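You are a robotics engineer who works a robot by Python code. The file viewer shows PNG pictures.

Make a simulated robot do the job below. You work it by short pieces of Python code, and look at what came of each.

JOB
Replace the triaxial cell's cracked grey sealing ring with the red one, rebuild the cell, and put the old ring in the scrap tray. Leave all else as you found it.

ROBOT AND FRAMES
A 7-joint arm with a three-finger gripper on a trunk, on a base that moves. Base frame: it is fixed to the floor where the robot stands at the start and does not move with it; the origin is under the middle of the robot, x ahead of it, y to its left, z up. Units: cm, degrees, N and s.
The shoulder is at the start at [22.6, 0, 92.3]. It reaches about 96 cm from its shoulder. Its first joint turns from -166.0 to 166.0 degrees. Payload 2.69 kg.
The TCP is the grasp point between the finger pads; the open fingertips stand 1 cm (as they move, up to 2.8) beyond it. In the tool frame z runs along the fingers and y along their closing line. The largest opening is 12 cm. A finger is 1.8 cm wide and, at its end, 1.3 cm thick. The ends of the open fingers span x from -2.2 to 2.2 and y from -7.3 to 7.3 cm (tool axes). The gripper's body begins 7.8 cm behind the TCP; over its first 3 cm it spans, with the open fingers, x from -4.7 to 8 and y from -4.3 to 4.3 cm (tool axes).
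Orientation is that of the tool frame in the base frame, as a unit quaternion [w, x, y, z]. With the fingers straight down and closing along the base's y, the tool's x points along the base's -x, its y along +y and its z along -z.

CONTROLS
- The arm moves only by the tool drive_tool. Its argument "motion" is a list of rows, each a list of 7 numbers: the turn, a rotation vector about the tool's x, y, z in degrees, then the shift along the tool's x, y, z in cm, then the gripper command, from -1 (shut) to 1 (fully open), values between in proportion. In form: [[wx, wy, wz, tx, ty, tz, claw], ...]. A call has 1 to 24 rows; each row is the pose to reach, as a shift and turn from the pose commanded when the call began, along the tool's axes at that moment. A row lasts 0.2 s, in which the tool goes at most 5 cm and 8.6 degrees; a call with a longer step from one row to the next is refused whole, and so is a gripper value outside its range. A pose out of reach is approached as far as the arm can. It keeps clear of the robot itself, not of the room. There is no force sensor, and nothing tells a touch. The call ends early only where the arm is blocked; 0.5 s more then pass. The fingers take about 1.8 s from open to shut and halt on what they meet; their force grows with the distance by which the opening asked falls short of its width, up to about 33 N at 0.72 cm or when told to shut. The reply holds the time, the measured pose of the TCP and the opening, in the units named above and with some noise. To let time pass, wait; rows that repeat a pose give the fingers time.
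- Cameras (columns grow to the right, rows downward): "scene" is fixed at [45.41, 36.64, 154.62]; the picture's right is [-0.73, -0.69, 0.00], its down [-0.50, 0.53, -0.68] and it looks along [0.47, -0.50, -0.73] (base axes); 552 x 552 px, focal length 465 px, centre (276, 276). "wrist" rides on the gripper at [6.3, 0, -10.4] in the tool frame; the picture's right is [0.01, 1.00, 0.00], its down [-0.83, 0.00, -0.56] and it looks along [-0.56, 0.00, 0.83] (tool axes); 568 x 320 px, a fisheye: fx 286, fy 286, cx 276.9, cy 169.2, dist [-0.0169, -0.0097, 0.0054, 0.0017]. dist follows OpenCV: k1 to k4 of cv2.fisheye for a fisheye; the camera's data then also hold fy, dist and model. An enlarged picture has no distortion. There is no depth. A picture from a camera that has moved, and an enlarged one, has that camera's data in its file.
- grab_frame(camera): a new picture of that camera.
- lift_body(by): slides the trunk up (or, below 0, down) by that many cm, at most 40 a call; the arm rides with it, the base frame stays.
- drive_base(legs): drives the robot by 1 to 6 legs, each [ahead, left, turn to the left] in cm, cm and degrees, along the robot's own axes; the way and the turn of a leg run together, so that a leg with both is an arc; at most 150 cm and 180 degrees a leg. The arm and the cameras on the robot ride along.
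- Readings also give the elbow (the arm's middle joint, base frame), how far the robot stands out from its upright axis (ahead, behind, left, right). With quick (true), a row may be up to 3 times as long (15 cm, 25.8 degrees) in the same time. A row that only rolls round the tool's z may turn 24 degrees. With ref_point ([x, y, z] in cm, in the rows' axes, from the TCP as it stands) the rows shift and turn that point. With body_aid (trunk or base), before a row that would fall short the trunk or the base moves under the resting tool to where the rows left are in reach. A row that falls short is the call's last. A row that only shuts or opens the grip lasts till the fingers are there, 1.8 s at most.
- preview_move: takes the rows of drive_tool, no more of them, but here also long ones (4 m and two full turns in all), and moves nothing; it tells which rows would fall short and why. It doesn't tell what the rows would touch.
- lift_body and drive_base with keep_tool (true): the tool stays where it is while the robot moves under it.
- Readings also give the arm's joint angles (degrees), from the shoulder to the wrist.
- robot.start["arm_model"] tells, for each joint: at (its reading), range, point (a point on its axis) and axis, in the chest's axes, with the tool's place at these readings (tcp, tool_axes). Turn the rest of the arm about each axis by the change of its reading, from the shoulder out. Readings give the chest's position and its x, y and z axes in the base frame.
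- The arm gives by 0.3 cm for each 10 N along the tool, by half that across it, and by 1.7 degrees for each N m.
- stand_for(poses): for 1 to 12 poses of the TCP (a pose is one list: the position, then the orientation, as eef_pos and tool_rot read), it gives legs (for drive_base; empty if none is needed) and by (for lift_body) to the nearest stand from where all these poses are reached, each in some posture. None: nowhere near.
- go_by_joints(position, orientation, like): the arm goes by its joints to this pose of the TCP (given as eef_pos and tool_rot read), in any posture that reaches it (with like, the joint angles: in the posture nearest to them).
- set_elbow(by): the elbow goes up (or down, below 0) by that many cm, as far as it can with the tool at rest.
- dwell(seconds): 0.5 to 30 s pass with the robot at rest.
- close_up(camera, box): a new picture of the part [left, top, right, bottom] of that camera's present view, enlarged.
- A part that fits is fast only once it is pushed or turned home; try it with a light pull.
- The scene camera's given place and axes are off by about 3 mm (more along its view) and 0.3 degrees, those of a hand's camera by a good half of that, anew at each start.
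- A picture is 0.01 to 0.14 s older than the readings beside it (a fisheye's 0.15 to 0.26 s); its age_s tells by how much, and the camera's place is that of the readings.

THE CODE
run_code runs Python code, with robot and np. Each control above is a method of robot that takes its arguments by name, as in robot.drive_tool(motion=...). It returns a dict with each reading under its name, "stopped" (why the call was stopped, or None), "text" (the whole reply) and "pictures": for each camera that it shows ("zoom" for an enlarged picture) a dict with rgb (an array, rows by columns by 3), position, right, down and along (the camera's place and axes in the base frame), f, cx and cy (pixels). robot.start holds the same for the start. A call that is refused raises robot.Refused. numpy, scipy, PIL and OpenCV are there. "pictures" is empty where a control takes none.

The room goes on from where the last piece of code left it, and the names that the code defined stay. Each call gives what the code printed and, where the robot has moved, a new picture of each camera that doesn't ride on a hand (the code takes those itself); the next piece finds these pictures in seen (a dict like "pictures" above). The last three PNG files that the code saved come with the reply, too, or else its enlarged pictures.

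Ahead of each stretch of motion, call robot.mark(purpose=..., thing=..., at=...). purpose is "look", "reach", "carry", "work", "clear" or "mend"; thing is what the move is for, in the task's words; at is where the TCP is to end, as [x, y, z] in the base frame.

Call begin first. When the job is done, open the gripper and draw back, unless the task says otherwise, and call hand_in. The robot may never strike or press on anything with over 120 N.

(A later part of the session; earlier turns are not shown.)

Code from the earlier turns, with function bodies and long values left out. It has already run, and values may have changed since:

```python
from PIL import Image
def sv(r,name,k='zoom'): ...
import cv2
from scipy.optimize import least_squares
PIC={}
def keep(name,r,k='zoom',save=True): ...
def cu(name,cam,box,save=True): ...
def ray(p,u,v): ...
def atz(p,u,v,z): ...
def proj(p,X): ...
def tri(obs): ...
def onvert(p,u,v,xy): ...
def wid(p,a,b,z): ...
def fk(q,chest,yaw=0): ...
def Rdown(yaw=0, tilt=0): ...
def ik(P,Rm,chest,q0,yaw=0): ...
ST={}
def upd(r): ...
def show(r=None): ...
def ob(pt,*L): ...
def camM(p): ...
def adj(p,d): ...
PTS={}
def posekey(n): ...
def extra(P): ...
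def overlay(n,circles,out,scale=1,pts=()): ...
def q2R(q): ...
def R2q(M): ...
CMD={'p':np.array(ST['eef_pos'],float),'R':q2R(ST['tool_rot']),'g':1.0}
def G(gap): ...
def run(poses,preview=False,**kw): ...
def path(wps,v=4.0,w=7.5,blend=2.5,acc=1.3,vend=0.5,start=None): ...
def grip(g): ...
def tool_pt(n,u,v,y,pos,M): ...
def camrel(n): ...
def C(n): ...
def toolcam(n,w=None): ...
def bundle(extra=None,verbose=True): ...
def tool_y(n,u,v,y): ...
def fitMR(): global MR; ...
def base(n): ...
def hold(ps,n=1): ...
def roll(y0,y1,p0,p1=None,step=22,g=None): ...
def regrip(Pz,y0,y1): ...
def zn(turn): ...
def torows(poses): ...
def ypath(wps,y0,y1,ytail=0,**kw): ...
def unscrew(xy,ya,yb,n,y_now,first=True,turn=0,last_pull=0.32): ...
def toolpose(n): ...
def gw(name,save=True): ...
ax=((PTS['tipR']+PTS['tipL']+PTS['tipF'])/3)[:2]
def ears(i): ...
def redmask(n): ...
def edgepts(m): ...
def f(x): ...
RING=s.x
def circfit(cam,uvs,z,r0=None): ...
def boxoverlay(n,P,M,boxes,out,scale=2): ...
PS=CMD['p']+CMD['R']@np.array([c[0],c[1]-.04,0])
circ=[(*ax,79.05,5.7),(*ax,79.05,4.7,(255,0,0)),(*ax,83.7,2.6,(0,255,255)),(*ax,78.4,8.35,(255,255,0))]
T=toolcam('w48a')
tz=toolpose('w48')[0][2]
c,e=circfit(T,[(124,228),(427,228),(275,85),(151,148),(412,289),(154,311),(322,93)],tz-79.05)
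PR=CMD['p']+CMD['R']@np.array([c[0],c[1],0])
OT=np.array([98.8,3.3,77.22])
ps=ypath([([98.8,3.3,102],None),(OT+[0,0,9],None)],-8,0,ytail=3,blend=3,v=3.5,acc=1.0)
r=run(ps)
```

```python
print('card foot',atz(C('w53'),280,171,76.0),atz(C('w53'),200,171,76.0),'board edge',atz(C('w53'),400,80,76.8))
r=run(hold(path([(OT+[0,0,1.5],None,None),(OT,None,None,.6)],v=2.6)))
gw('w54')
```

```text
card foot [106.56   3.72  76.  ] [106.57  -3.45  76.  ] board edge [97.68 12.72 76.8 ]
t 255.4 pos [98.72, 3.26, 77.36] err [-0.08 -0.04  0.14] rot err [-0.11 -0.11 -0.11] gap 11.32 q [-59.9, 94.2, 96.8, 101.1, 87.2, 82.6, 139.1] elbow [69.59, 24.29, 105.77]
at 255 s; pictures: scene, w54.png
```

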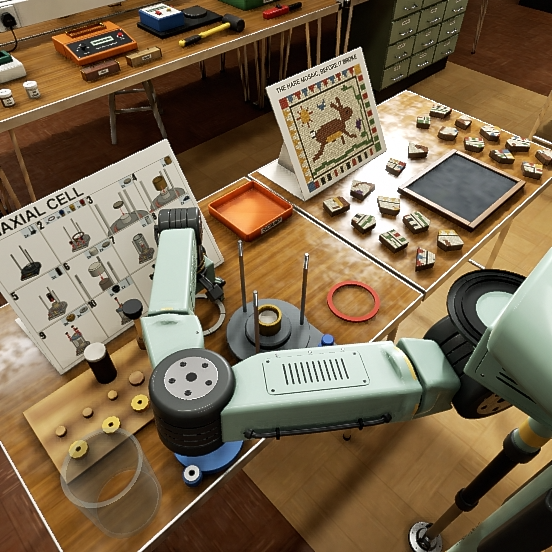

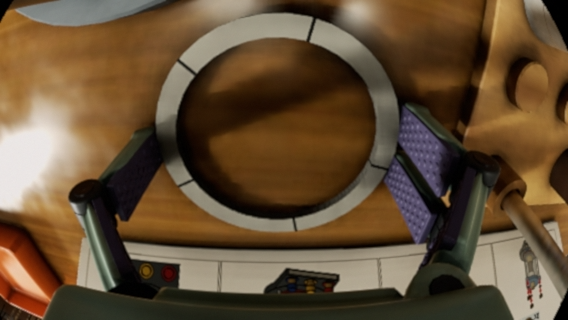

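```python
robot.mark(purpose='clear',thing='cracked grey ring',at=[98.8,3.3,84])
OT[2]=77.3
run([(OT,Rdown(0),1.0)])
RR=np.array([RING[0]+.12,RING[1]-.04,77.3])
robot.mark(purpose='reach',thing='red ring',at=[float(RR[0]),float(RR[1]),77.3])
ps=ypath([(OT+[0,0,24],None),([87,-11,102.5],None),([RR[0],RR[1],100],None),([RR[0],RR[1],84],None)],0,-8,ytail=4,blend=3,v=4.3)
print(len(ps),run(ps,preview=True)['text']);print(np.array([p for p,_,g in ps]))
```

```text
t 256.1 pos [98.74, 3.29, 77.3] err [-0.06 -0.01  0.  ] rot err [-0.11 -0.11 -0.11] gap 12.01 q [-60.1, 94.2, 96.7, 101.3, 87.2, 82.5, 139.2] elbow [69.37, 23.97, 105.49]
20 every row is in reach
[[ 98.8    3.3   78.43]
 [ 98.8    3.3   80.83]
 [ 98.8    3.3   84.51]
 [ 98.8    3.3   88.76]
 [ 98.8    3.3   93.02]
 [ 98.8    3.3   97.27]
 [ 98.25   2.63 100.72]
 [ 95.95  -0.15 101.59]
 [ 93.25  -3.42 101.86]
 [ 90.55  -6.7  102.14]
 [ 87.85  -9.97 102.36]
 [ 85.16 -13.22 102.03]
 [ 82.47 -16.44 101.34]
 [ 79.79 -19.67 100.64]
 [ 77.67 -22.22  99.2 ]
 [ 77.28 -22.69  95.46]
 [ 77.28 -22.69  91.21]
 [ 77.28 -22.69  87.53]
 [ 77.28 -22.69  85.13]
 [ 77.28 -22.69  84.  ]]
at 256 s; pictures: scene
```

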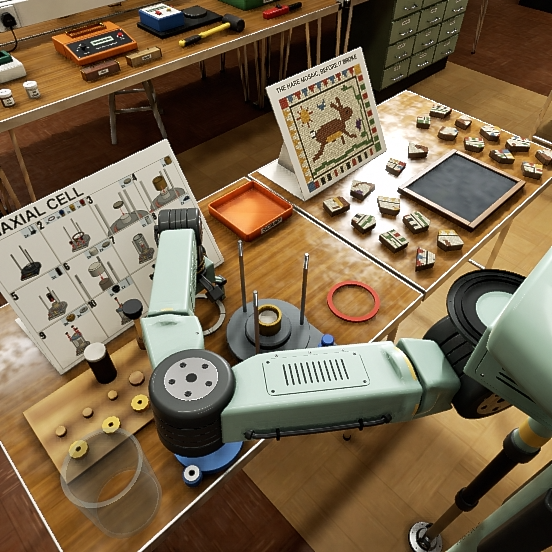

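```python
r=run(hold(ps))
gw('w55');cu('s55','scene',[230,200,410,380])
def forearm_clear(r=None):
    r=r or ST;e=np.array(r['elbow']);w=np.array(r['eef_pos'])-q2R(r['tool_rot'])[:,2]*23.5
    out=[]
    for n in('tipL','tipR','tipF'):
        X=PTS[n];t=np.clip((X-e)@(w-e)/((w-e)@(w-e)),0,1);out.append(round(float(np.linalg.norm(e+t*(w-e)-X)),1))
    return out
print(forearm_clear())
```

```text
t 260.4 pos [77.1, -22.49, 83.89] err [-0.18  0.2  -0.11] rot err [ 0.02  0.23 -0.02] gap 12.01 q [-37.8, 103.0, 87.6, 135.3, 79.0, 82.6, 90.8] elbow [78.11, 13.18, 111.22]
[12.2, 10.9, 17.4]
at 260 s; pictures: scene, w55.png, s55.png
```

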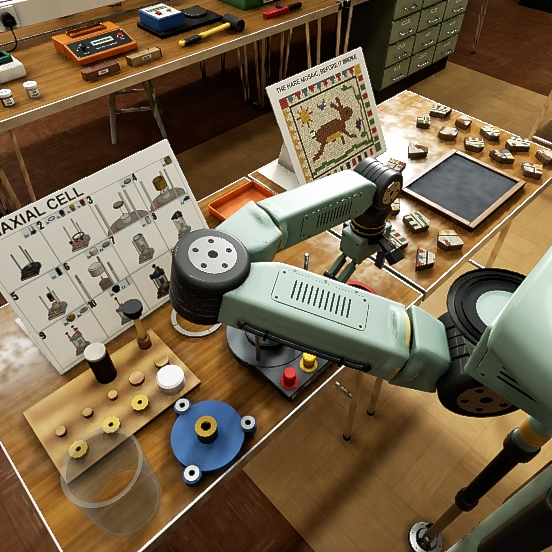

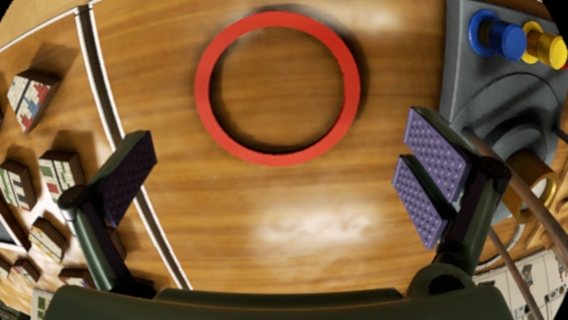

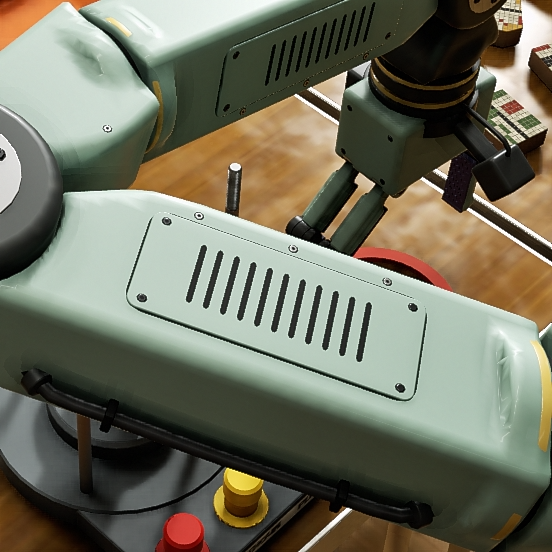

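```python
r=upd(robot.set_elbow(by=6));show();print(forearm_clear())
ps=path([([RR[0],RR[1],79.6],None,None),([RR[0],RR[1],78.7],None,None,.5)],v=2.0,blend=.3)
r=run(hold(ps));print(forearm_clear())
gw('w56');cu('w56a','wrist',[115,0,445,320],False)
def ringfit(n,mask=None):
    """the ring's top face in the tool frame, its height from its known radii"""
    P=edgepts(redmask(n) if mask is None else mask);T=toolcam(n);D=np.array([ray(T,*uv)[1] for uv in P]);o=T['position']
    def f(x):
        X=o+D*((x[2]-o[2])/D[:,2])[:,None];rr=np.hypot(X[:,0]-x[0],X[:,1]-x[1]);return np.where(rr>5.2,rr-5.67,rr-4.74)
    s=least_squares(f,[0,0,2.],loss='cauchy',f_scale=.05);return s.x,np.median(abs(s.fun)),len(P)
print(ringfit('w56a'))
```

```text
t 261.3 pos [77.1, -22.39, 83.97] rot [-0.001, 0.07, 0.998, 0.0] gap 12.01 q [-38.0, 113.6, 91.6, 135.3, 73.9, 72.6, 93.3] elbow [76.67, 12.29, 117.42] chest [38.39, -5.1, 102.99] stopped None
[16.4, 13.0, 20.0]
t 262.6 pos [77.16, -22.31, 78.74] err [-0.12  0.38  0.04] rot err [ 0.01  0.11 -0.02] gap 12.01 q [-35.4, 106.7, 99.2, 135.7, 84.3, 71.8, 89.8] elbow [78.52, 11.55, 113.13]
[11.9, 8.3, 16.3]
(array([ 11.93,  -0.05, -10.43]), np.float64(8.43769498715119e-14), 184)
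at 263 s; pictures: scene, w56.png
```

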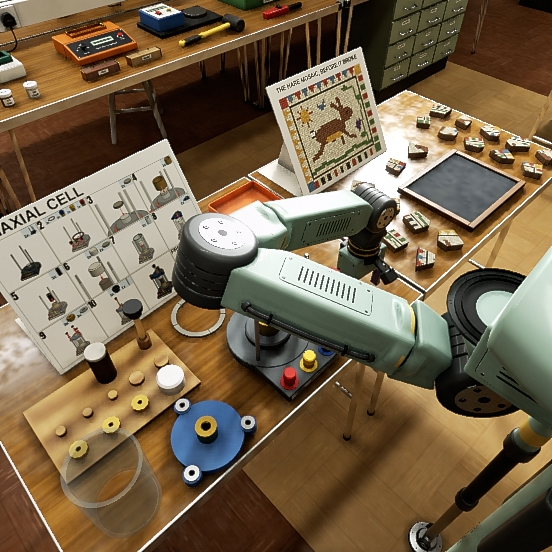

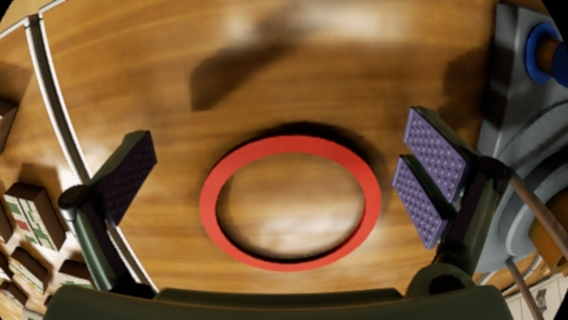

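```python
for n in ('w55','w56'):
    print(n,toolpose(n)[0],PIC[n]['position'],PIC[n]['age_s'],'blue valve expected at',proj(C(n),PTS['blue']),'corner',proj(C(n),PTS['cPore']))
print(circfit(C('w55'),[(195,88),(361,90),(277,12),(277,167)],76.59))
print(circfit(C('w56'),[(200,203),(381,203),(290,136),(290,271)],76.59))
gw('w57');cu('w57a','wrist',[190,110,390,310]);cu('s57','scene',[290,220,430,360])
```

```text
w55 [ 77.15 -22.55  83.92] [ 70.97 -21.73  94.27] 0.196 blue valve expected at [[521.45  44.48]] corner [[464.3   -1.15]]
w56 [ 77.15 -22.49  78.69] [ 70.89 -21.72  89.  ] 0.205 blue valve expected at [[589.13  74.65]] corner [[520.45   8.37]]
(array([ 77.09, -22.5 ,   5.53]), np.float64(0.008640689050342765))
(array([ 82.89, -22.43,   5.52]), np.float64(0.02825983559200118))
at 263 s; pictures: w57.png, w57a.png, s57.png
```

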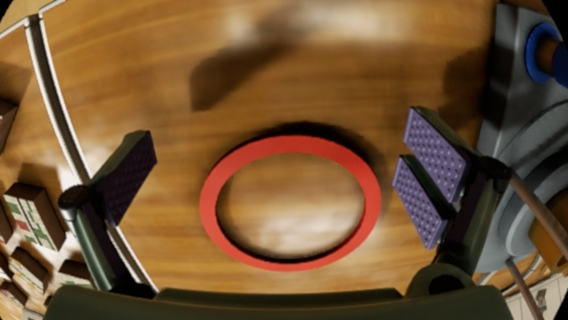

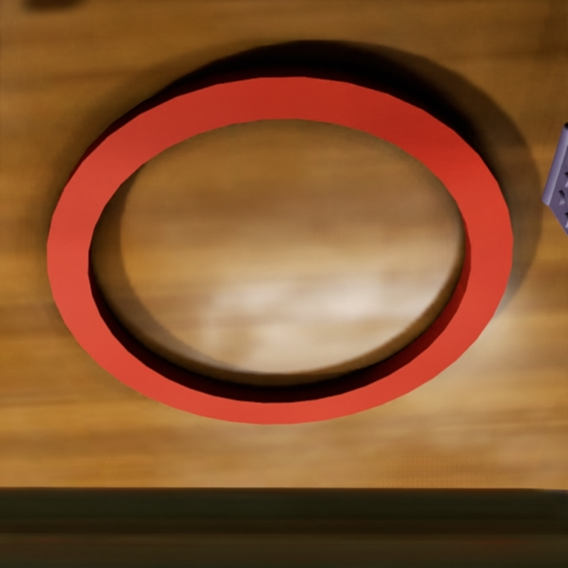

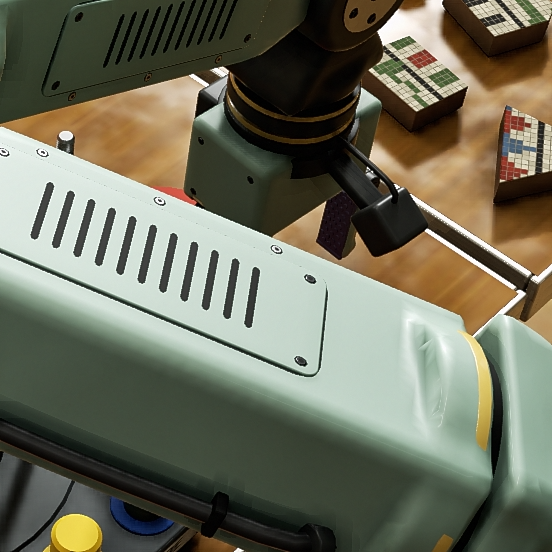

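```python
def ringfit(n,x0,mask=None,ro=5.67,ri=4.74):
    P=edgepts(redmask(n) if mask is None else mask);T=toolcam(n);D=np.array([ray(T,*uv)[1] for uv in P]);o=T['position']
    def f(x):
        X=o+D*((x[2]-o[2])/D[:,2])[:,None];rr=np.hypot(X[:,0]-x[0],X[:,1]-x[1]);return np.where(rr>5.2,rr-ro,rr-ri)
    s=least_squares(f,x0,loss='cauchy',f_scale=.05,bounds=(np.array(x0)-1.5,np.array(x0)+1.5));return s.x,np.median(abs(s.fun)),len(P)
x,e,n=ringfit('w57a',[-5.7,.9,2.3]);print(x,e,n)
P,M=toolpose('w57');print('ring top centre',P+M@x)
RR2=CMD['p']+CMD['R']@np.array([x[0],x[1],0]);print(RR2)
cu('s57all','scene',[0,150,400,550])
```

```text
[-6.01  0.86  2.38] 0.010215815152688101 353
ring top centre [ 83.22 -22.47  76.29]
[ 83.36 -22.67  78.7 ]
at 263 s; pictures: s57all.png
```

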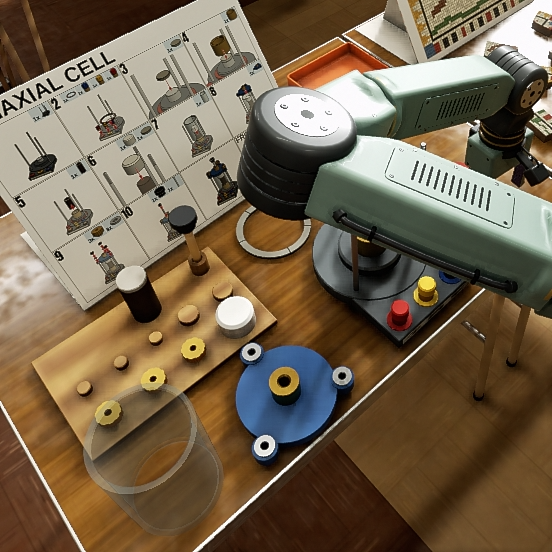

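```python
robot.mark(purpose='mend',thing='red ring, found 6 cm from where it lay',at=[83.35,-22.67,77.25])
r=run(hold(path([([82.6,-22.67,78.9],None,None),([83.33,-22.67,78.3],None,None,.6)],v=2.0,blend=.5),2));print(forearm_clear())
gw('w58');cu('w58a','wrist',[115,0,445,320],False)
x,e,n=ringfit('w58a',[0,0,1.8]);print(x,e,n)
P,M=toolpose('w58');print('ring top centre',P+M@x)
```

```text
t 264.3 pos [83.2, -22.67, 78.29] err [-0.13  0.   -0.01] rot err [ 0.01  0.11 -0.02] gap 12.01 q [-34.9, 105.2, 100.5, 125.9, 83.3, 72.8, 99.2] elbow [78.99, 12.01, 112.29]
[10.9, 7.5, 13.3]
[-0.13  0.12  1.74] 0.022611745873982514 203
ring top centre [ 83.34 -22.55  76.57]
at 264 s; pictures: scene, w58.png
```

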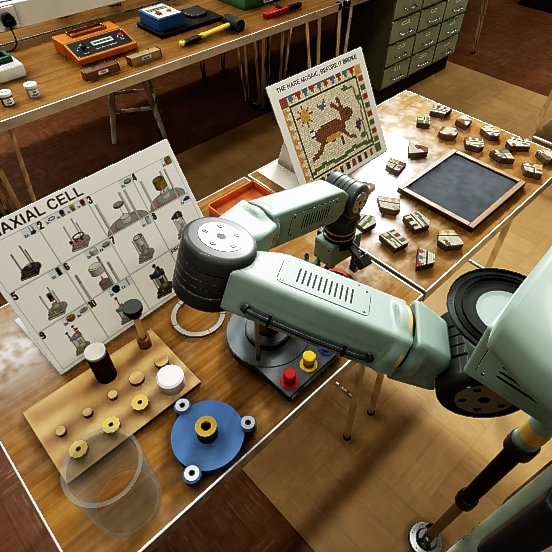

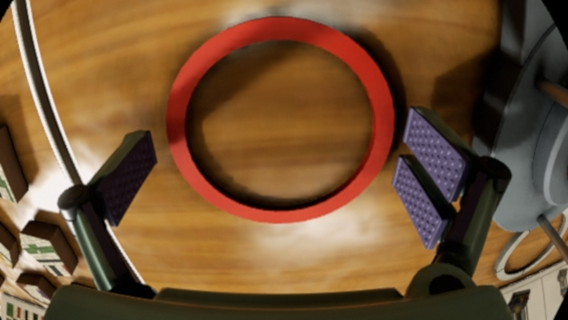

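```python
robot.mark(purpose='reach',thing='red ring',at=[83.4,-22.57,77.27])
RG2=CMD['p']+CMD['R']@np.array([-0.05,0.11,0]);RG2[2]=77.27
run(hold(path([(RG2,None,None)],v=.6))+[(RG2,CMD['R'],G(10.85))])
robot.mark(purpose='carry',thing='red ring to its seat in the cell',at=[84.22,-2.97,79.75])
r=run(path([(RG2+[0,0,3],None,None)],v=1.2))
gw('w59');cu('w59a','wrist',[115,0,445,320],False)
x,e,n=ringfit('w59a',[0,0,.7]);print(x,e,n)
T=toolcam('w52');print('old ring in hand',circfit(T,[(157,125),(400,125),(277,13),(277,232),(178,59),(316,17)],0.7))
```

```text
t 266.1 pos [83.27, -22.59, 77.39] err [-0.12 -0.02  0.12] rot err [-0.11  0.12 -0.02] gap 11.31 q [-34.7, 104.5, 101.8, 125.6, 84.6, 72.2, 99.2] elbow [79.37, 11.65, 111.67]
t 267.3 pos [83.23, -22.57, 80.23] err [-0.16 -0.   -0.04] rot err [-0.11  0.12 -0.02] gap 11.31 q [-35.8, 106.6, 97.9, 126.0, 80.7, 74.1, 100.1] elbow [78.83, 12.09, 113.34]
[ 0.04 -0.04  0.87] 0.02550090250306436 221
old ring in hand (array([0.17, 0.03, 5.64]), np.float64(0.03199281322665648))
at 267 s; pictures: scene, w59.png
```

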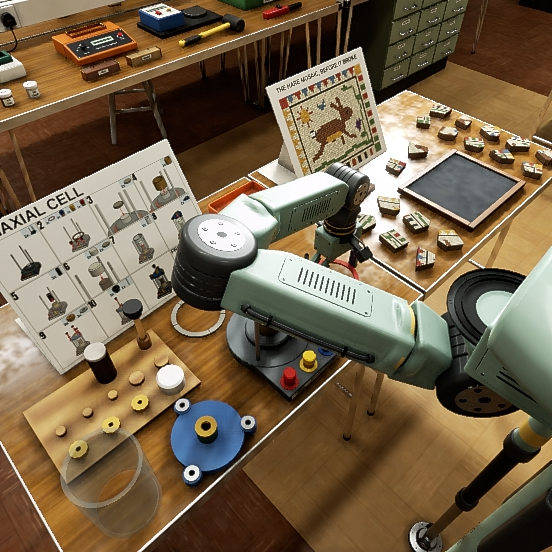

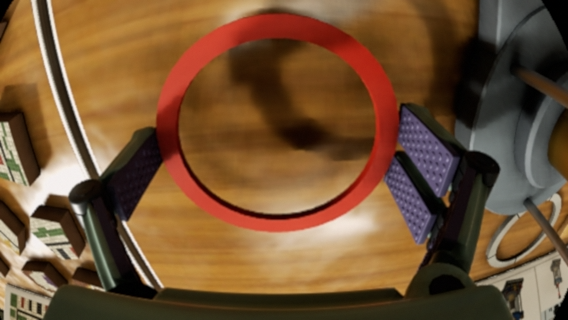

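```python
ps=path([([RG2[0],RG2[1],102.5],None,None),([PR[0],PR[1],102.5],None,None),([PR[0],PR[1],96],None,None,2.2),([PR[0],PR[1],82.8],None,None,3.0),([PR[0],PR[1],81.8],None,None,.6)],v=4.2,blend=2.2)
print(len(ps),run(ps,preview=True)['text']);print(np.array([p for p,_,g in ps])[5:16])
r=run(hold(ps,2) if len(ps)<23 else ps);print(forearm_clear())
gw('w60');cu('w60a','wrist',[145,0,415,270])
```

```text
22 every row is in reach
[[ 83.39 -22.57  99.47]
 [ 83.45 -21.37 102.35]
 [ 83.61 -17.45 102.5 ]
 [ 83.78 -13.38 102.5 ]
 [ 83.95  -9.31 102.5 ]
 [ 84.11  -5.49 102.5 ]
 [ 84.2   -3.44 101.87]
 [ 84.22  -2.97 100.21]
 [ 84.22  -2.97  98.07]
 [ 84.22  -2.97  95.94]
 [ 84.22  -2.97  93.25]]
t 272.1 pos [84.12, -2.91, 81.85] err [-0.1   0.06  0.05] rot err [-0.11  0.12 -0.02] gap 11.31 q [-69.8, 92.9, 87.6, 131.6, 86.2, 89.9, 126.0] elbow [64.07, 27.35, 105.27]
[7.1, 10.0, 9.9]
at 272 s; pictures: scene, w60.png, w60a.png
```

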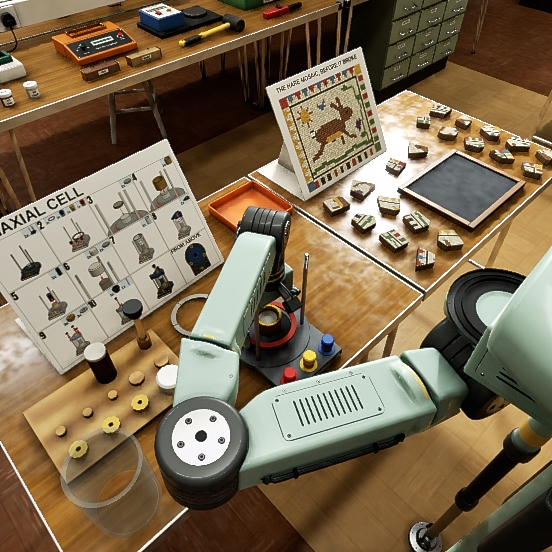

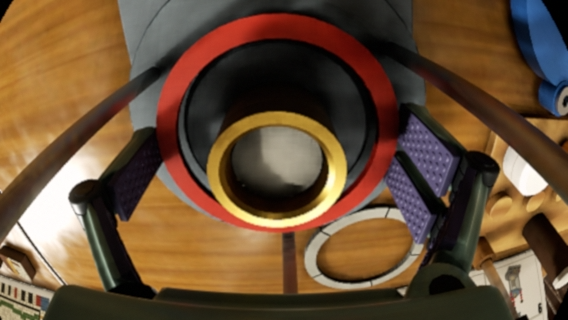

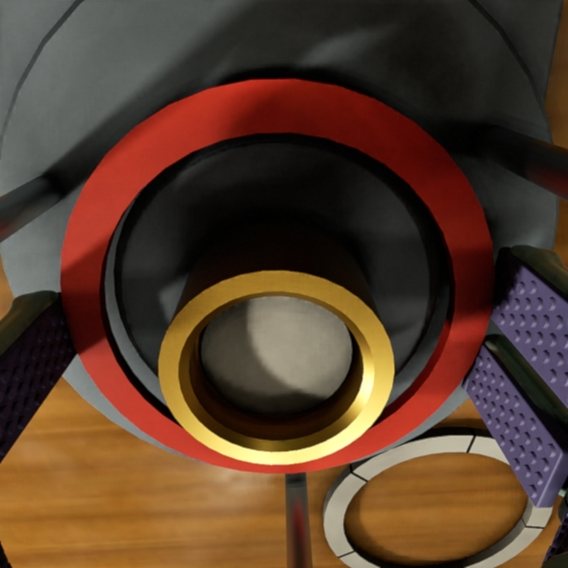

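```python
r=upd(robot.set_elbow(by=5));show();print(forearm_clear())
gw('w61',False);cu('w61a','wrist',[145,0,415,270],False)
def brass(n):
    im=PIC[n]['rgb'].astype(int);return ((im[...,0]>110)&(im[...,1]>0.62*im[...,0])&(im[...,2]<0.72*im[...,0])&(im[...,1]>im[...,2]+25)).astype(np.uint8)
def outerfit(n,mask,x0,r0,tol=.25):
    P=edgepts(mask);T=toolcam(n);D=np.array([ray(T,*uv)[1] for uv in P]);o=T['position']
    def rr(x):
        X=o+D*((x[2]-o[2])/D[:,2])[:,None];return np.hypot(X[:,0]-x[0],X[:,1]-x[1])-r0
    k=abs(rr(x0))<tol;s=least_squares(lambda x:rr(x)[k],x0,loss='cauchy',f_scale=.03);return s.x,np.median(abs(s.fun)),k.sum()
print('ring',ringfit('w61a',[0,0,.8]))
print('sleeve',outerfit('w61a',brass('w61a'),[0,0,-1.85],2.6))
print('sleeve at w48',outerfit('w48a',brass('w48a'),[-.1,-.05,-2.3],2.6))
Image.fromarray(PIC['w61a']['rgb']).save('a.png')
```

```text
t 272.8 pos [84.12, -2.92, 81.84] rot [-0.001, 0.07, 0.998, 0.001] gap 11.31 q [-69.9, 100.0, 90.9, 131.6, 83.1, 82.8, 126.6] elbow [64.02, 26.66, 109.35] chest [38.3, -5.17, 103.28] stopped None
[7.8, 10.0, 9.8]
ring (array([ 0.04, -0.01,  0.87]), np.float64(0.018851306925022904), 214)
sleeve (array([ 0.11, -0.01, -1.85]), np.float64(0.006370924276376977), np.int64(106))
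sleeve at w48 (array([-0.1 , -0.1 , -2.33]), np.float64(0.010341271808433028), np.int64(81))
at 273 s; pictures: scene, a.png
```

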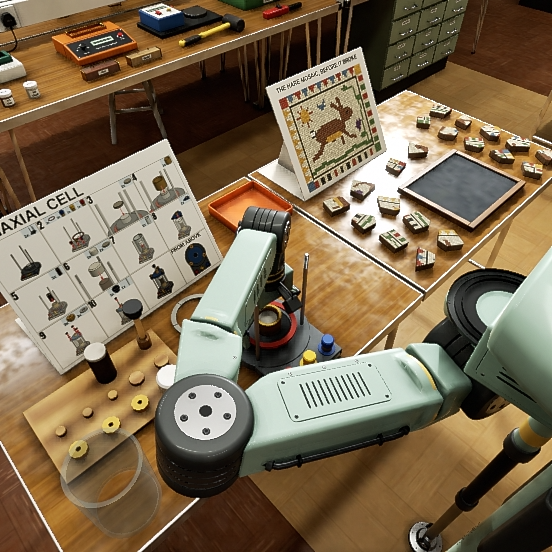

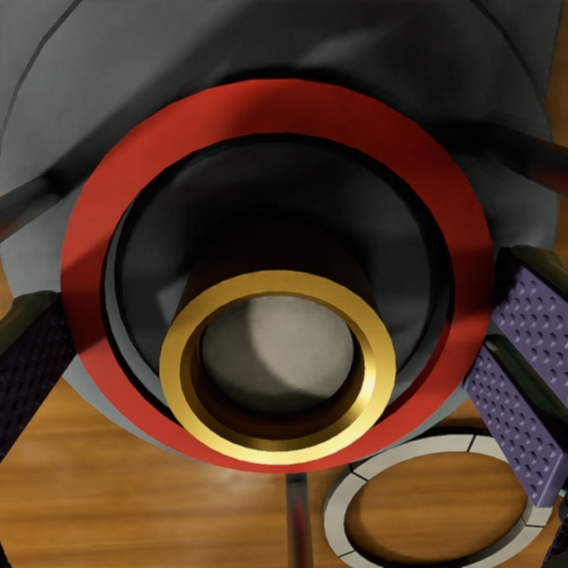

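```python
PR2=CMD['p']+CMD['R']@np.array([0.05,0,0]);PR2[2]=79.66
r=run(hold(path([(PR2,None,None)],v=.5),2));print(forearm_clear())
gw('w62');cu('w62a','wrist',[145,0,415,270],False)
print('ring',ringfit('w62a',[0,0,.8]),'sleeve',outerfit('w62a',brass('w62a'),[0.05,0,-3.95],2.6))
cu('s62','scene',[222,285,314,377])
```

```text
t 274.2 pos [84.13, -2.87, 79.84] err [-0.04  0.09  0.18] rot err [ 0.01  0.11 -0.02] gap 11.31 q [-69.6, 98.7, 93.7, 131.8, 85.9, 81.6, 126.1] elbow [64.12, 26.99, 108.27]
[6.0, 8.7, 8.5]
ring (array([ 0.01,  0.45, -0.7 ]), np.float64(0.11304249881213746), 40) sleeve (array([-0.  , -0.01, -3.75]), np.float64(0.01550826691990892), np.int64(65))
at 274 s; pictures: scene, w62.png, s62.png
```

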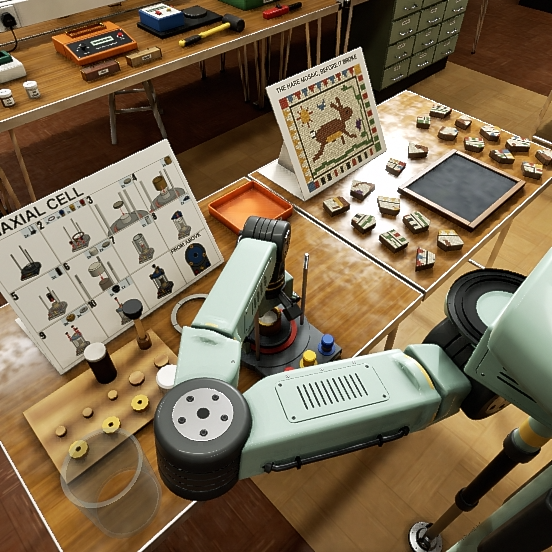

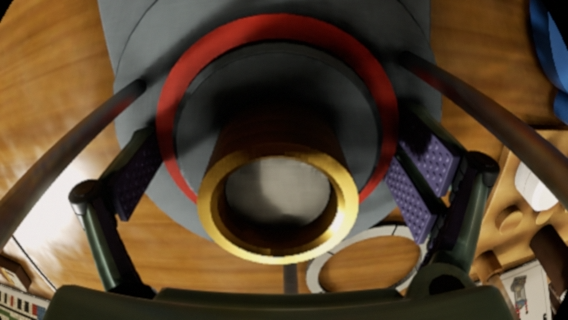

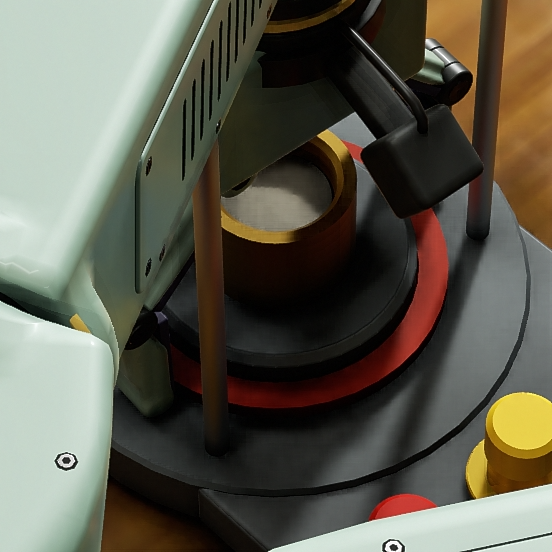

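```python
S=C('s57all');print('sample top',atz(S,132,278,85.05))
robot.mark(purpose='clear',thing='red ring',at=[84.17,-2.96,102])
PR2[2]=79.8
run([(PR2,Rdown(-8),1.0)])
robot.mark(purpose='reach',thing='sample with its porous disc',at=[99.7,24.8,84.15])
up=path([([PR2[0],PR2[1],102.8],None,1.0),([92,10.5,102.5],None,G(7)),([99.7,24.8,97],None,G(5.4)),([99.7,24.8,89.2],None,G(5.2)),([99.7,24.8,88.4],None,None,.6)],v=4.3,blend=2.5)
k=next(i for i,(p,_,_) in enumerate(up) if p[2]>101);m=len(up)-4-k
ps=[(p,Rdown(-8+20*np.clip((i-k)/m,0,1)),g) for i,(p,_,g) in enumerate(up)]
print(len(ps),run(ps,preview=True)['text'])
r=run(hold(ps,2))
gw('w63');cu('w63a','wrist',[215,55,345,185]);cu('s63','scene',[222,285,314,377])
```

```text
sample top [99.65 24.81 85.05]
t 274.9 pos [83.93, -2.85, 79.77] err [-0.24  0.11 -0.03] rot err [ 0.01  0.11 -0.02] gap 11.99 q [-69.6, 98.6, 93.8, 131.9, 86.0, 81.5, 126.1] elbow [64.12, 26.99, 108.27]
19 every row is in reach
t 279.2 pos [99.6, 24.89, 88.39] err [-0.1   0.09 -0.01] rot err [ 0.14 -0.22  0.06] gap 5.2 q [-70.6, 97.2, 85.7, 79.2, 83.8, 95.4, 158.6] elbow [63.66, 27.32, 108.26]
at 279 s; pictures: scene, w63.png, w63a.png, s63.png
```

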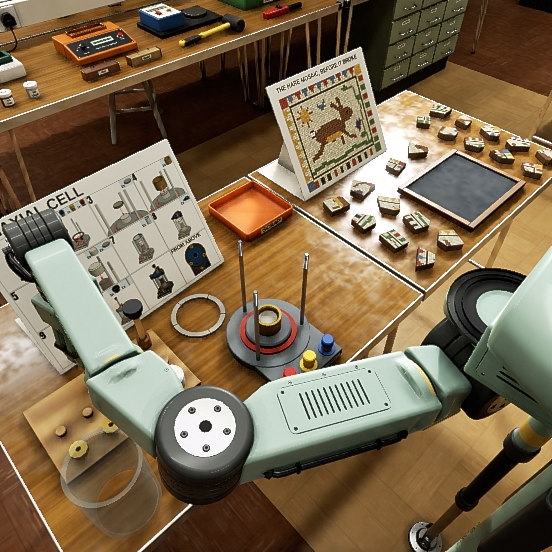

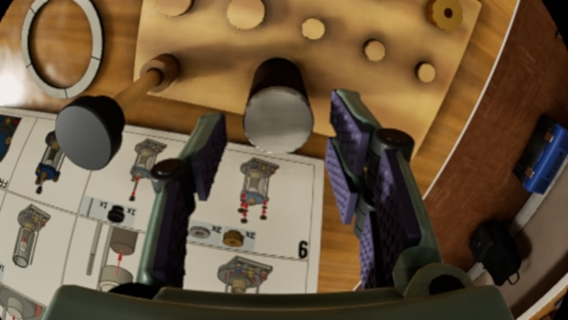

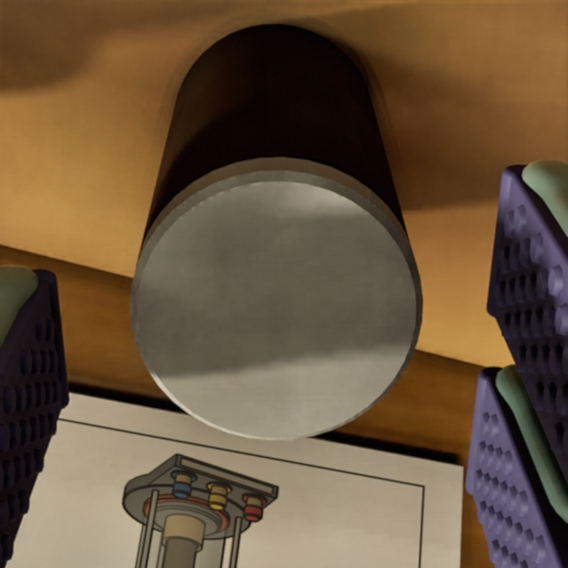

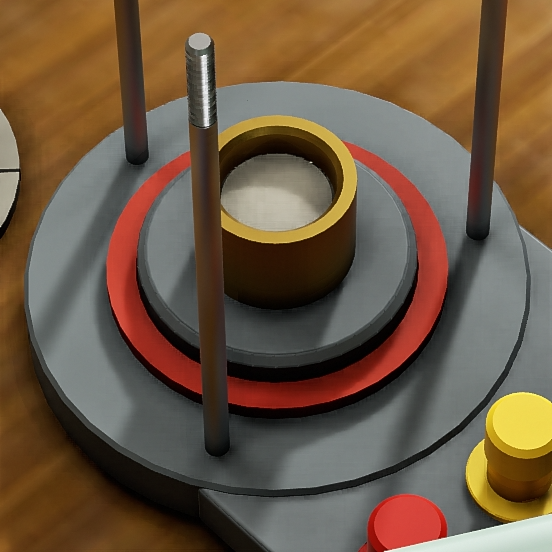

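```python
def circ3(n,uvs,r0,x0):
    T=toolcam(n);D=np.array([ray(T,*uv)[1] for uv in uvs]);o=T['position']
    def f(x):
        X=o+D*((x[2]-o[2])/D[:,2])[:,None];return np.hypot(X[:,0]-x[0],X[:,1]-x[1])-r0
    s=least_squares(f,x0);return s.x,np.abs(s.fun).max()
x,e=circ3('w63a',[(132,305),(422,305),(277,440),(277,169)],1.9,[0,0,3.5]);print(x,e)
print('in hand before',circ3('w46a',[(137,322),(427,322),(282,445),(282,203)],1.9,[0,0,-.8]))
SG=CMD['p']+CMD['R']@np.array([x[0],x[1]-.04,0]);SG[2]=84.15;print(SG)
run(path([(SG,None,G(4.7))],v=1.6)+[(SG,CMD['R'],G(4.1)),(SG,CMD['R'],G(3.5))])
gw('w64',False);cu('w64a','wrist',[195,70,365,240],False)
robot.mark(purpose='carry',thing='sample back into the sleeve',at=[float(PS[0]),float(PS[1]),90.0])
up=path([(SG+[0,0,13.5],None,None),([92,10.5,103],None,None),([PS[0],PS[1],103.3],None,None),([PS[0],PS[1],93.2],None,None,2.6),([PS[0],PS[1],92.4],None,None,.6)],v=3.6,acc=1.0,blend=2.5)
k=3;m=len(up)-7-k
ps=[(p,Rdown(12-20*np.clip((i-k)/m,0,1)),g) for i,(p,_,g) in enumerate(up)]
print(len(ps),run(ps,preview=True)['text'])
r=run(hold(ps,2))
gw('w65',False);cu('w65a','wrist',[215,30,345,160],False);cu('w65b','wrist',[195,70,365,240],False);cu('s65','scene',[222,265,314,357])
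Image.fromarray(np.hstack([PIC['w64a']['rgb'],PIC['w65b']['rgb']])).save('cmp.png')
im=PIC['w65a']['rgb'];Image.fromarray((255*(im/255.)**.55).astype(np.uint8)).save('b.png')
```

```text
[-0.12  0.05  3.43] 0.012762451984411394
in hand before (array([-0.24,  0.08, -0.79]), np.float64(0.002023705366226203))
[99.82 24.84 84.15]
t 281.4 pos [99.71, 24.91, 84.19] err [-0.11  0.07  0.04] rot err [ 0.13 -0.1   0.06] gap 3.78 q [-70.7, 94.2, 88.4, 80.1, 86.3, 92.3, 158.2] elbow [63.87, 27.45, 106.28]
21 every row is in reach
t 286.1 pos [84.1, -2.93, 92.4] err [ 0.09 -0.03  0.  ] rot err [ 0.33 -0.14 -0.02] gap 3.78 q [-71.2, 105.9, 75.7, 128.2, 69.1, 91.1, 128.6] elbow [63.12, 26.34, 113.96]
at 286 s; pictures: scene, s65.png, cmp.png, b.png
```

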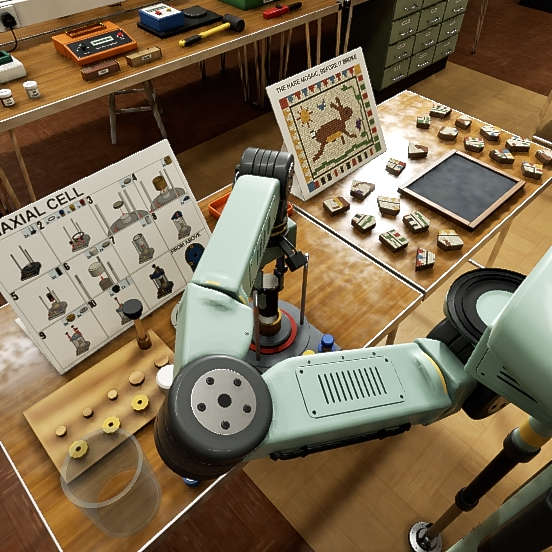

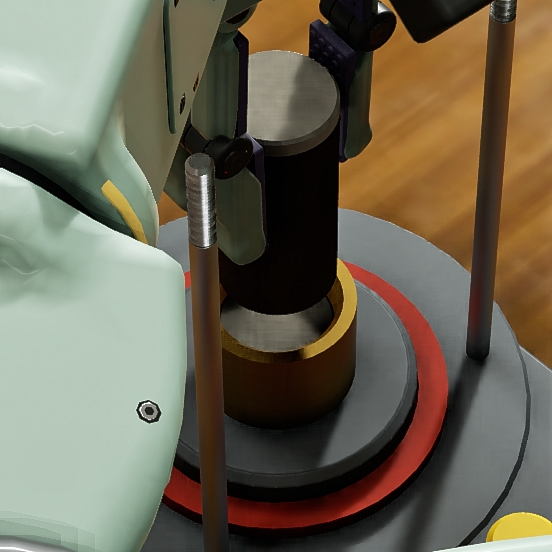

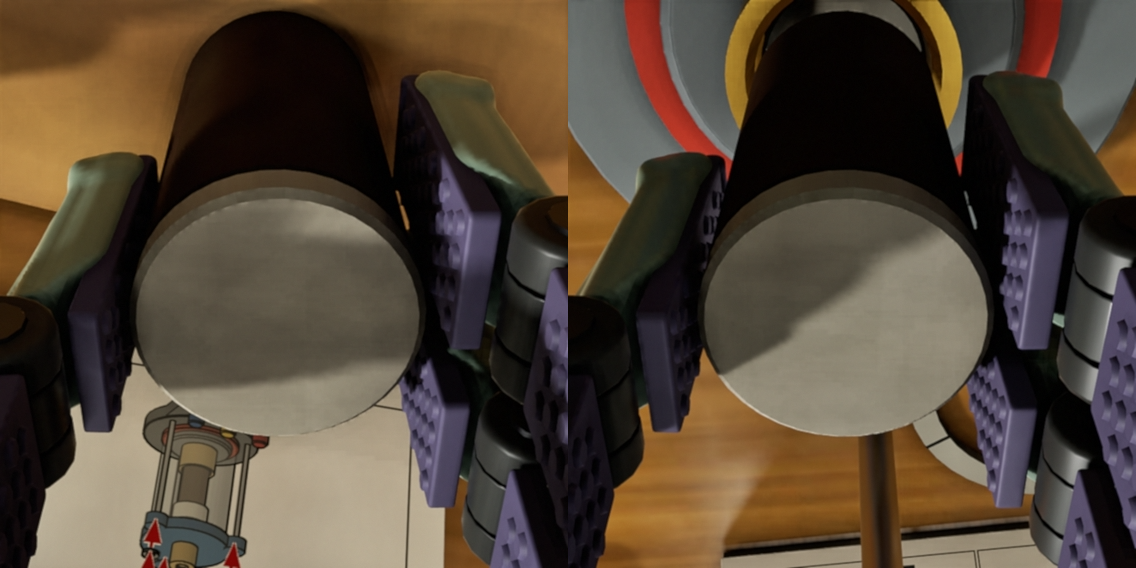

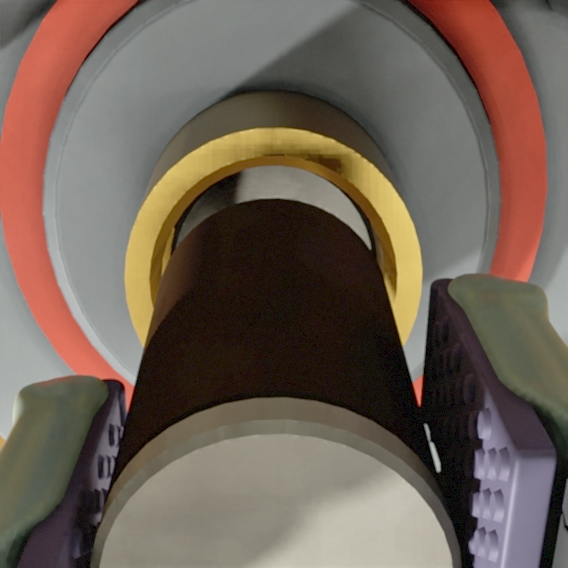

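```python
def rayedge(n,c,angles,r0,r1,sign,ch=None,gam=.55):
    im=PIC[n]['rgb'].astype(float);g=(im/255)**gam;g=g.mean(2) if ch is None else g@np.array(ch);g=cv2.GaussianBlur(g,(0,0),1.0);out=[]
    for a in np.radians(angles):
        rr=np.arange(r0,r1,.25);u=c[0]+rr*np.sin(a);v=c[1]-rr*np.cos(a)
        s=cv2.remap(g.astype(np.float32),u[None].astype(np.float32),v[None].astype(np.float32),cv2.INTER_LINEAR)[0]
        k=np.argmax(sign*np.gradient(cv2.GaussianBlur(s[None],(0,0),3)[0]));out.append((u[k],v[k]))
    return out
pf=rayedge('w65a',(275,315),range(-50,51,10),105,128,+1);T=toolcam('w65a')
print('foot',circfit(T,pf,7.25,1.9),circfit(T,pf,7.25))
pv=rayedge('w65a',(274,277),list(range(-110,111,10)),138,160,-1,ch=[1,0,-1])
print('sleeve',circ3('w65a',pv,2.6,[0,0,8.7]))
print('disc',circ3('w65b',[(134,312),(425,312),(280,436),(280,188)],1.9,[0,0,-.8]))
pf0=rayedge('w45a',(272,372),range(-40,41,10),102,128,+1);print('foot at removal',circfit(toolcam('w45a'),pf0,7.25,1.9))
```

```text
foot (array([ 0.01, -0.01,  5.  ]), np.float64(0.0035034008406191752)) (array([ 0.02, -0.01,  1.89]), np.float64(0.0024040235280313738))
sleeve (array([0.06, 0.01, 8.8 ]), np.float64(0.01030357994727149))
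disc (array([-0.05,  0.05, -0.8 ]), np.float64(0.01454538208706846))
foot at removal (array([-0.17, -0.04,  5.  ]), np.float64(0.002574794115963952))
at 286 s; pictures: none, as the robot has not moved
```

```python
PS2=CMD['p']+CMD['R']@np.array([0.05,0.02,0]);PS2[2]=89.8
r=run(hold(path([(PS2+[0,0,1.6],None,None),(PS2,None,None)],v=.55,blend=.2),2))
gw('w66',False);cu('w66a','wrist',[215,30,345,160],False);cu('w66b','wrist',[195,70,365,240]);cu('s66','scene',[222,255,314,347],False)
pv=rayedge('w66a',(274,325),list(range(-90,91,10)),150,180,-1,ch=[1,0,-1])
print('sleeve',circ3('w66a',pv,2.6,[0,0,6.3]))
overlay('s66',[(*ax,90.95,1.75),(*ax,90.35,1.9,(0,255,255))],'a.png',2)
```

```text
t 287.6 pos [83.98, -2.93, 89.91] err [ 0.02 -0.06  0.11] rot err [ 0.33 -0.25 -0.02] gap 3.78 q [-71.2, 104.3, 78.9, 129.8, 72.4, 89.3, 127.7] elbow [62.78, 26.34, 113.13]
sleeve (array([-0.12, -0.04,  6.68]), np.float64(0.08477900808799266))
at 288 s; pictures: scene, w66b.png, a.png
```

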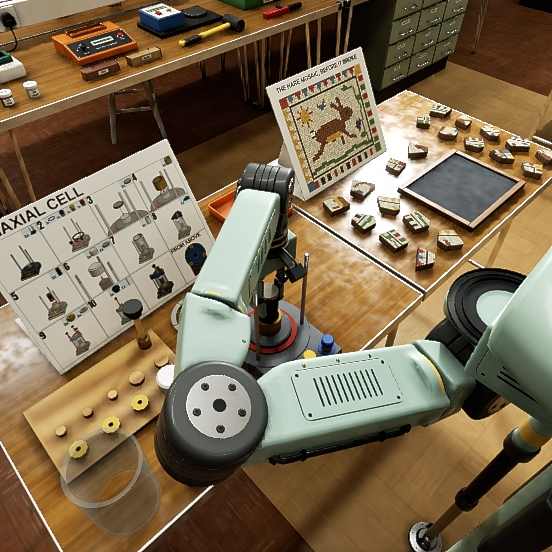

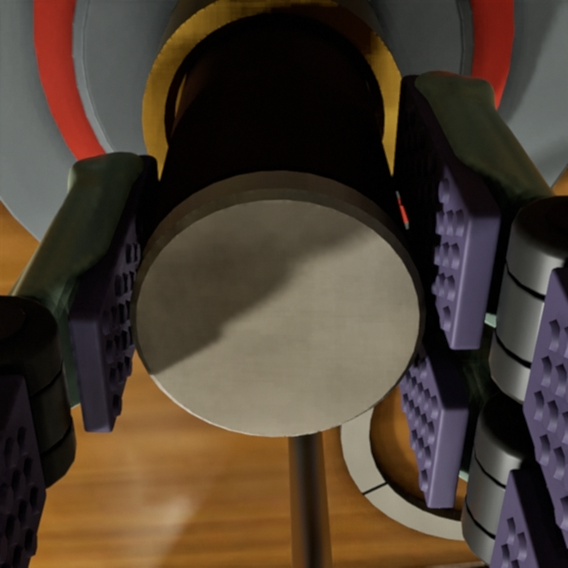

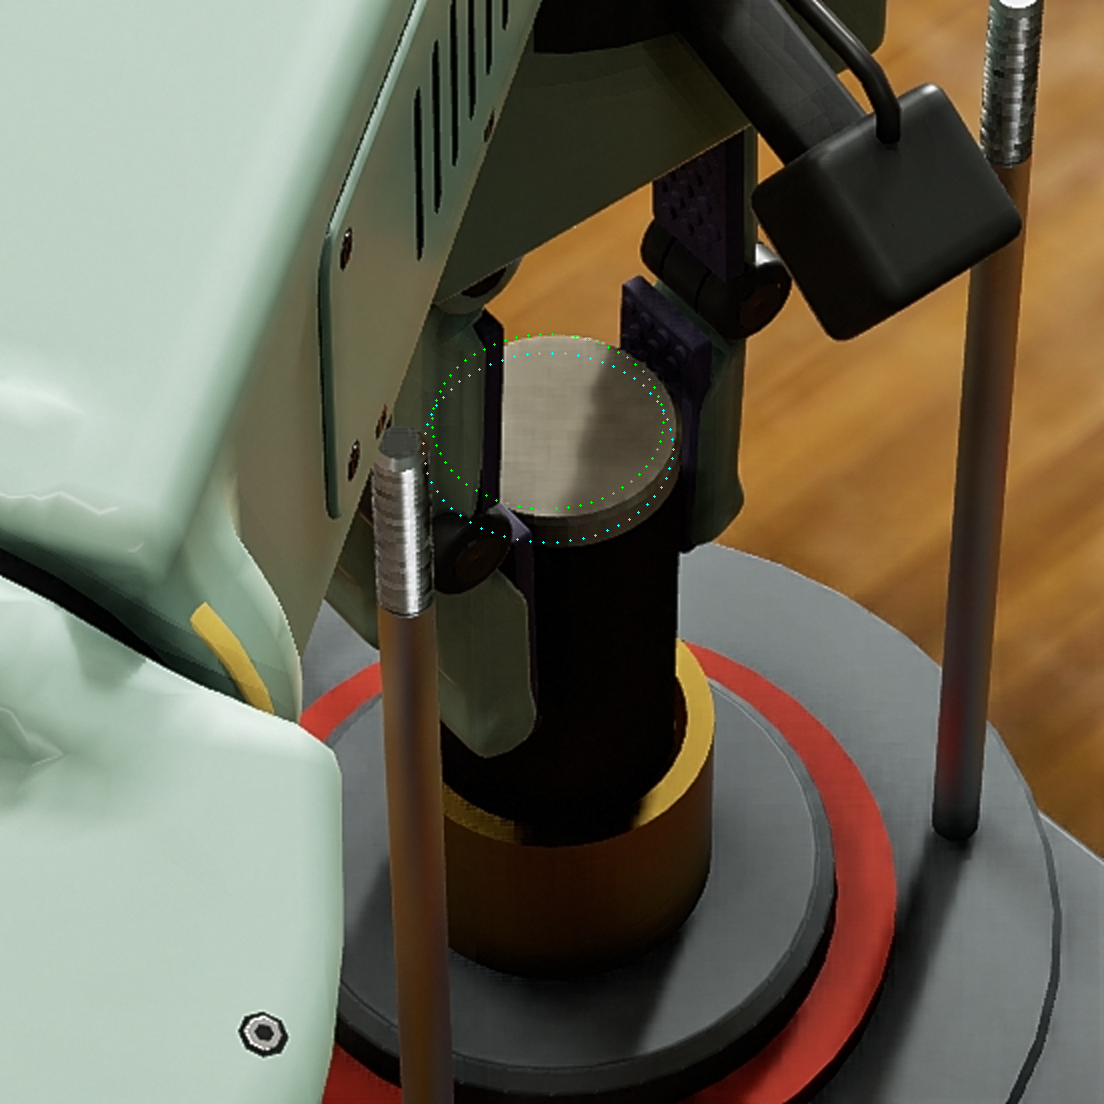

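```python
robot.mark(purpose='clear',thing='sample',at=[84,-2.9,102])
PS2[2]=89.88
run([(PS2,Rdown(-8),G(4.2)),(PS2,Rdown(-8),G(5.2))])
robot.mark(purpose='reach',thing="sample's top cap",at=[89.5,17.3,79.72])
up=path([([PS2[0],PS2[1],103.5],None,G(5.4)),([88.5,13,102.5],None,G(6.2)),([89.5,17.3,95],None,G(6.3)),([89.5,17.3,83.8],None,None),([89.5,17.3,83.1],None,None,.6)],v=4.2,blend=3)
k=3;m=len(up)-5-k
ps=[(p,Rdown(-8+8*np.clip((i-k)/m,0,1)),g) for i,(p,_,g) in enumerate(up)]
print(len(ps),run(ps,preview=True)['text'])
r=run(hold(ps,2))
gw('w67');cu('w67a','wrist',[205,45,355,195]);cu('s67','scene',[222,255,314,347],False)
Image.fromarray(np.hstack([PIC['s41']['rgb'],PIC['s67']['rgb']])).save('cmp.png')
```

```text
t 288.6 pos [83.97, -2.94, 89.87] err [ 0.01 -0.07 -0.01] rot err [0.12 0.11 0.09] gap 5.24 q [-71.2, 104.1, 79.0, 129.5, 72.1, 89.4, 128.0] elbow [63.05, 26.6, 112.93]
16 every row is in reach
t 292.3 pos [89.52, 17.29, 82.92] err [ 0.02 -0.01 -0.18] rot err [ 0.11 -0.34  0.23] gap 6.26 q [-84.3, 91.9, 86.4, 110.5, 87.3, 92.6, 153.3] elbow [55.9, 30.16, 104.41]
at 292 s; pictures: scene, w67.png, w67a.png, cmp.png
```

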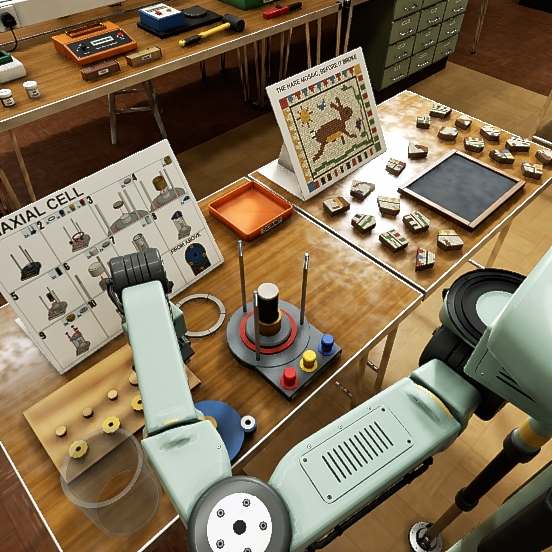

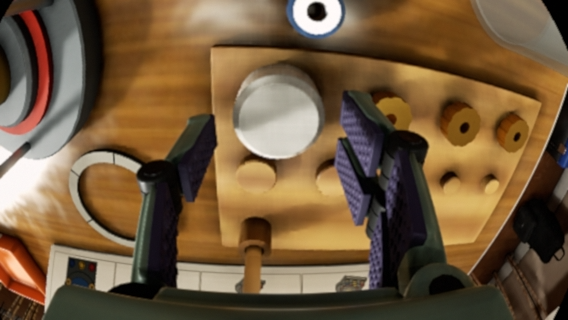

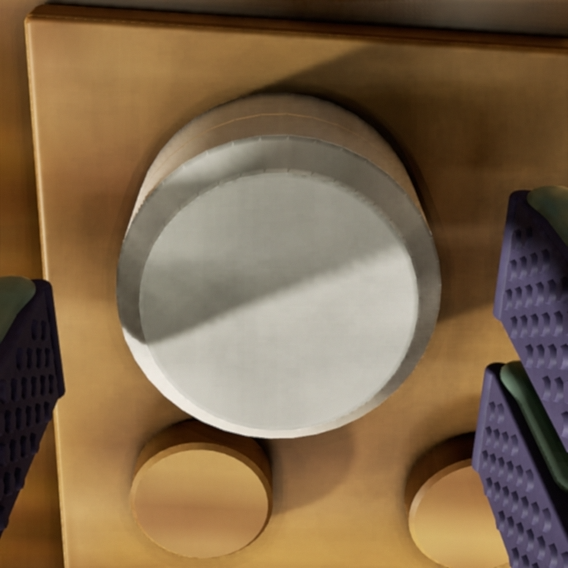

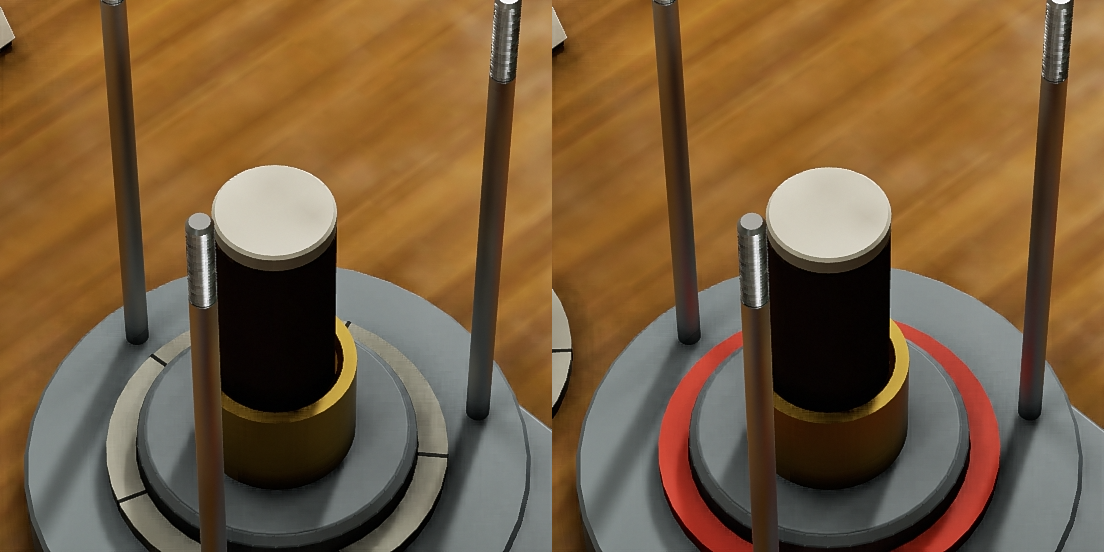

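```python
x,e=circ3('w67a',[(117,288),(441,288),(279,438),(279,135)],2.5,[0,0,3.7]);print(x,e)
KG=CMD['p']+CMD['R']@np.array([x[0]+.06,x[1]-.035,0]);KG[2]=79.72;print(KG)
run(path([(KG,None,G(5.9))],v=1.5)+[(KG,CMD['R'],G(4.55))])
robot.mark(purpose='carry',thing="top cap back onto the sample",at=[84.03,-2.89,92.6])
PK2=np.array([84.0,-2.89,0])
up=path([([KG[0],KG[1],95],None,None),([88.3,12.5,103],None,None),(PK2+[0,0,103.5],None,None),(PK2+[0,0,98.3],None,None,2.2),(PK2+[0,0,97.6],None,None,.6)],v=3.8,acc=1.1,blend=2.5)
k=3;m=len(up)-4-k
ps=[(p,Rdown(-8*np.clip((i-k)/m,0,1)),g) for i,(p,_,g) in enumerate(up)]
print(len(ps),run(ps,preview=True)['text'])
r=run(hold(ps,2))
gw('w68',False);cu('w68a','wrist',[205,10,355,160]);cu('w68b','wrist',[195,60,365,230]);cu('s68','scene',[222,240,314,332])
```

```text
[0.   0.08 3.68] 0.004101881483592251
[89.44 17.34 79.72]
t 293.8 pos [89.47, 17.41, 79.75] err [0.03 0.07 0.03] rot err [ 0.11 -0.34  0.11] gap 4.9 q [-84.5, 89.7, 89.6, 110.8, 90.3, 90.2, 153.3] elbow [55.76, 30.44, 103.42]
17 every row is in reach
t 297.7 pos [83.83, -2.96, 97.73] err [-0.17 -0.07  0.13] rot err [-0.02 -0.23  0.2 ] gap 4.9 q [-71.8, 109.5, 69.1, 124.3, 62.3, 94.9, 130.2] elbow [62.35, 25.58, 116.36]
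at 298 s; pictures: scene, w68a.png, w68b.png, s68.png
```

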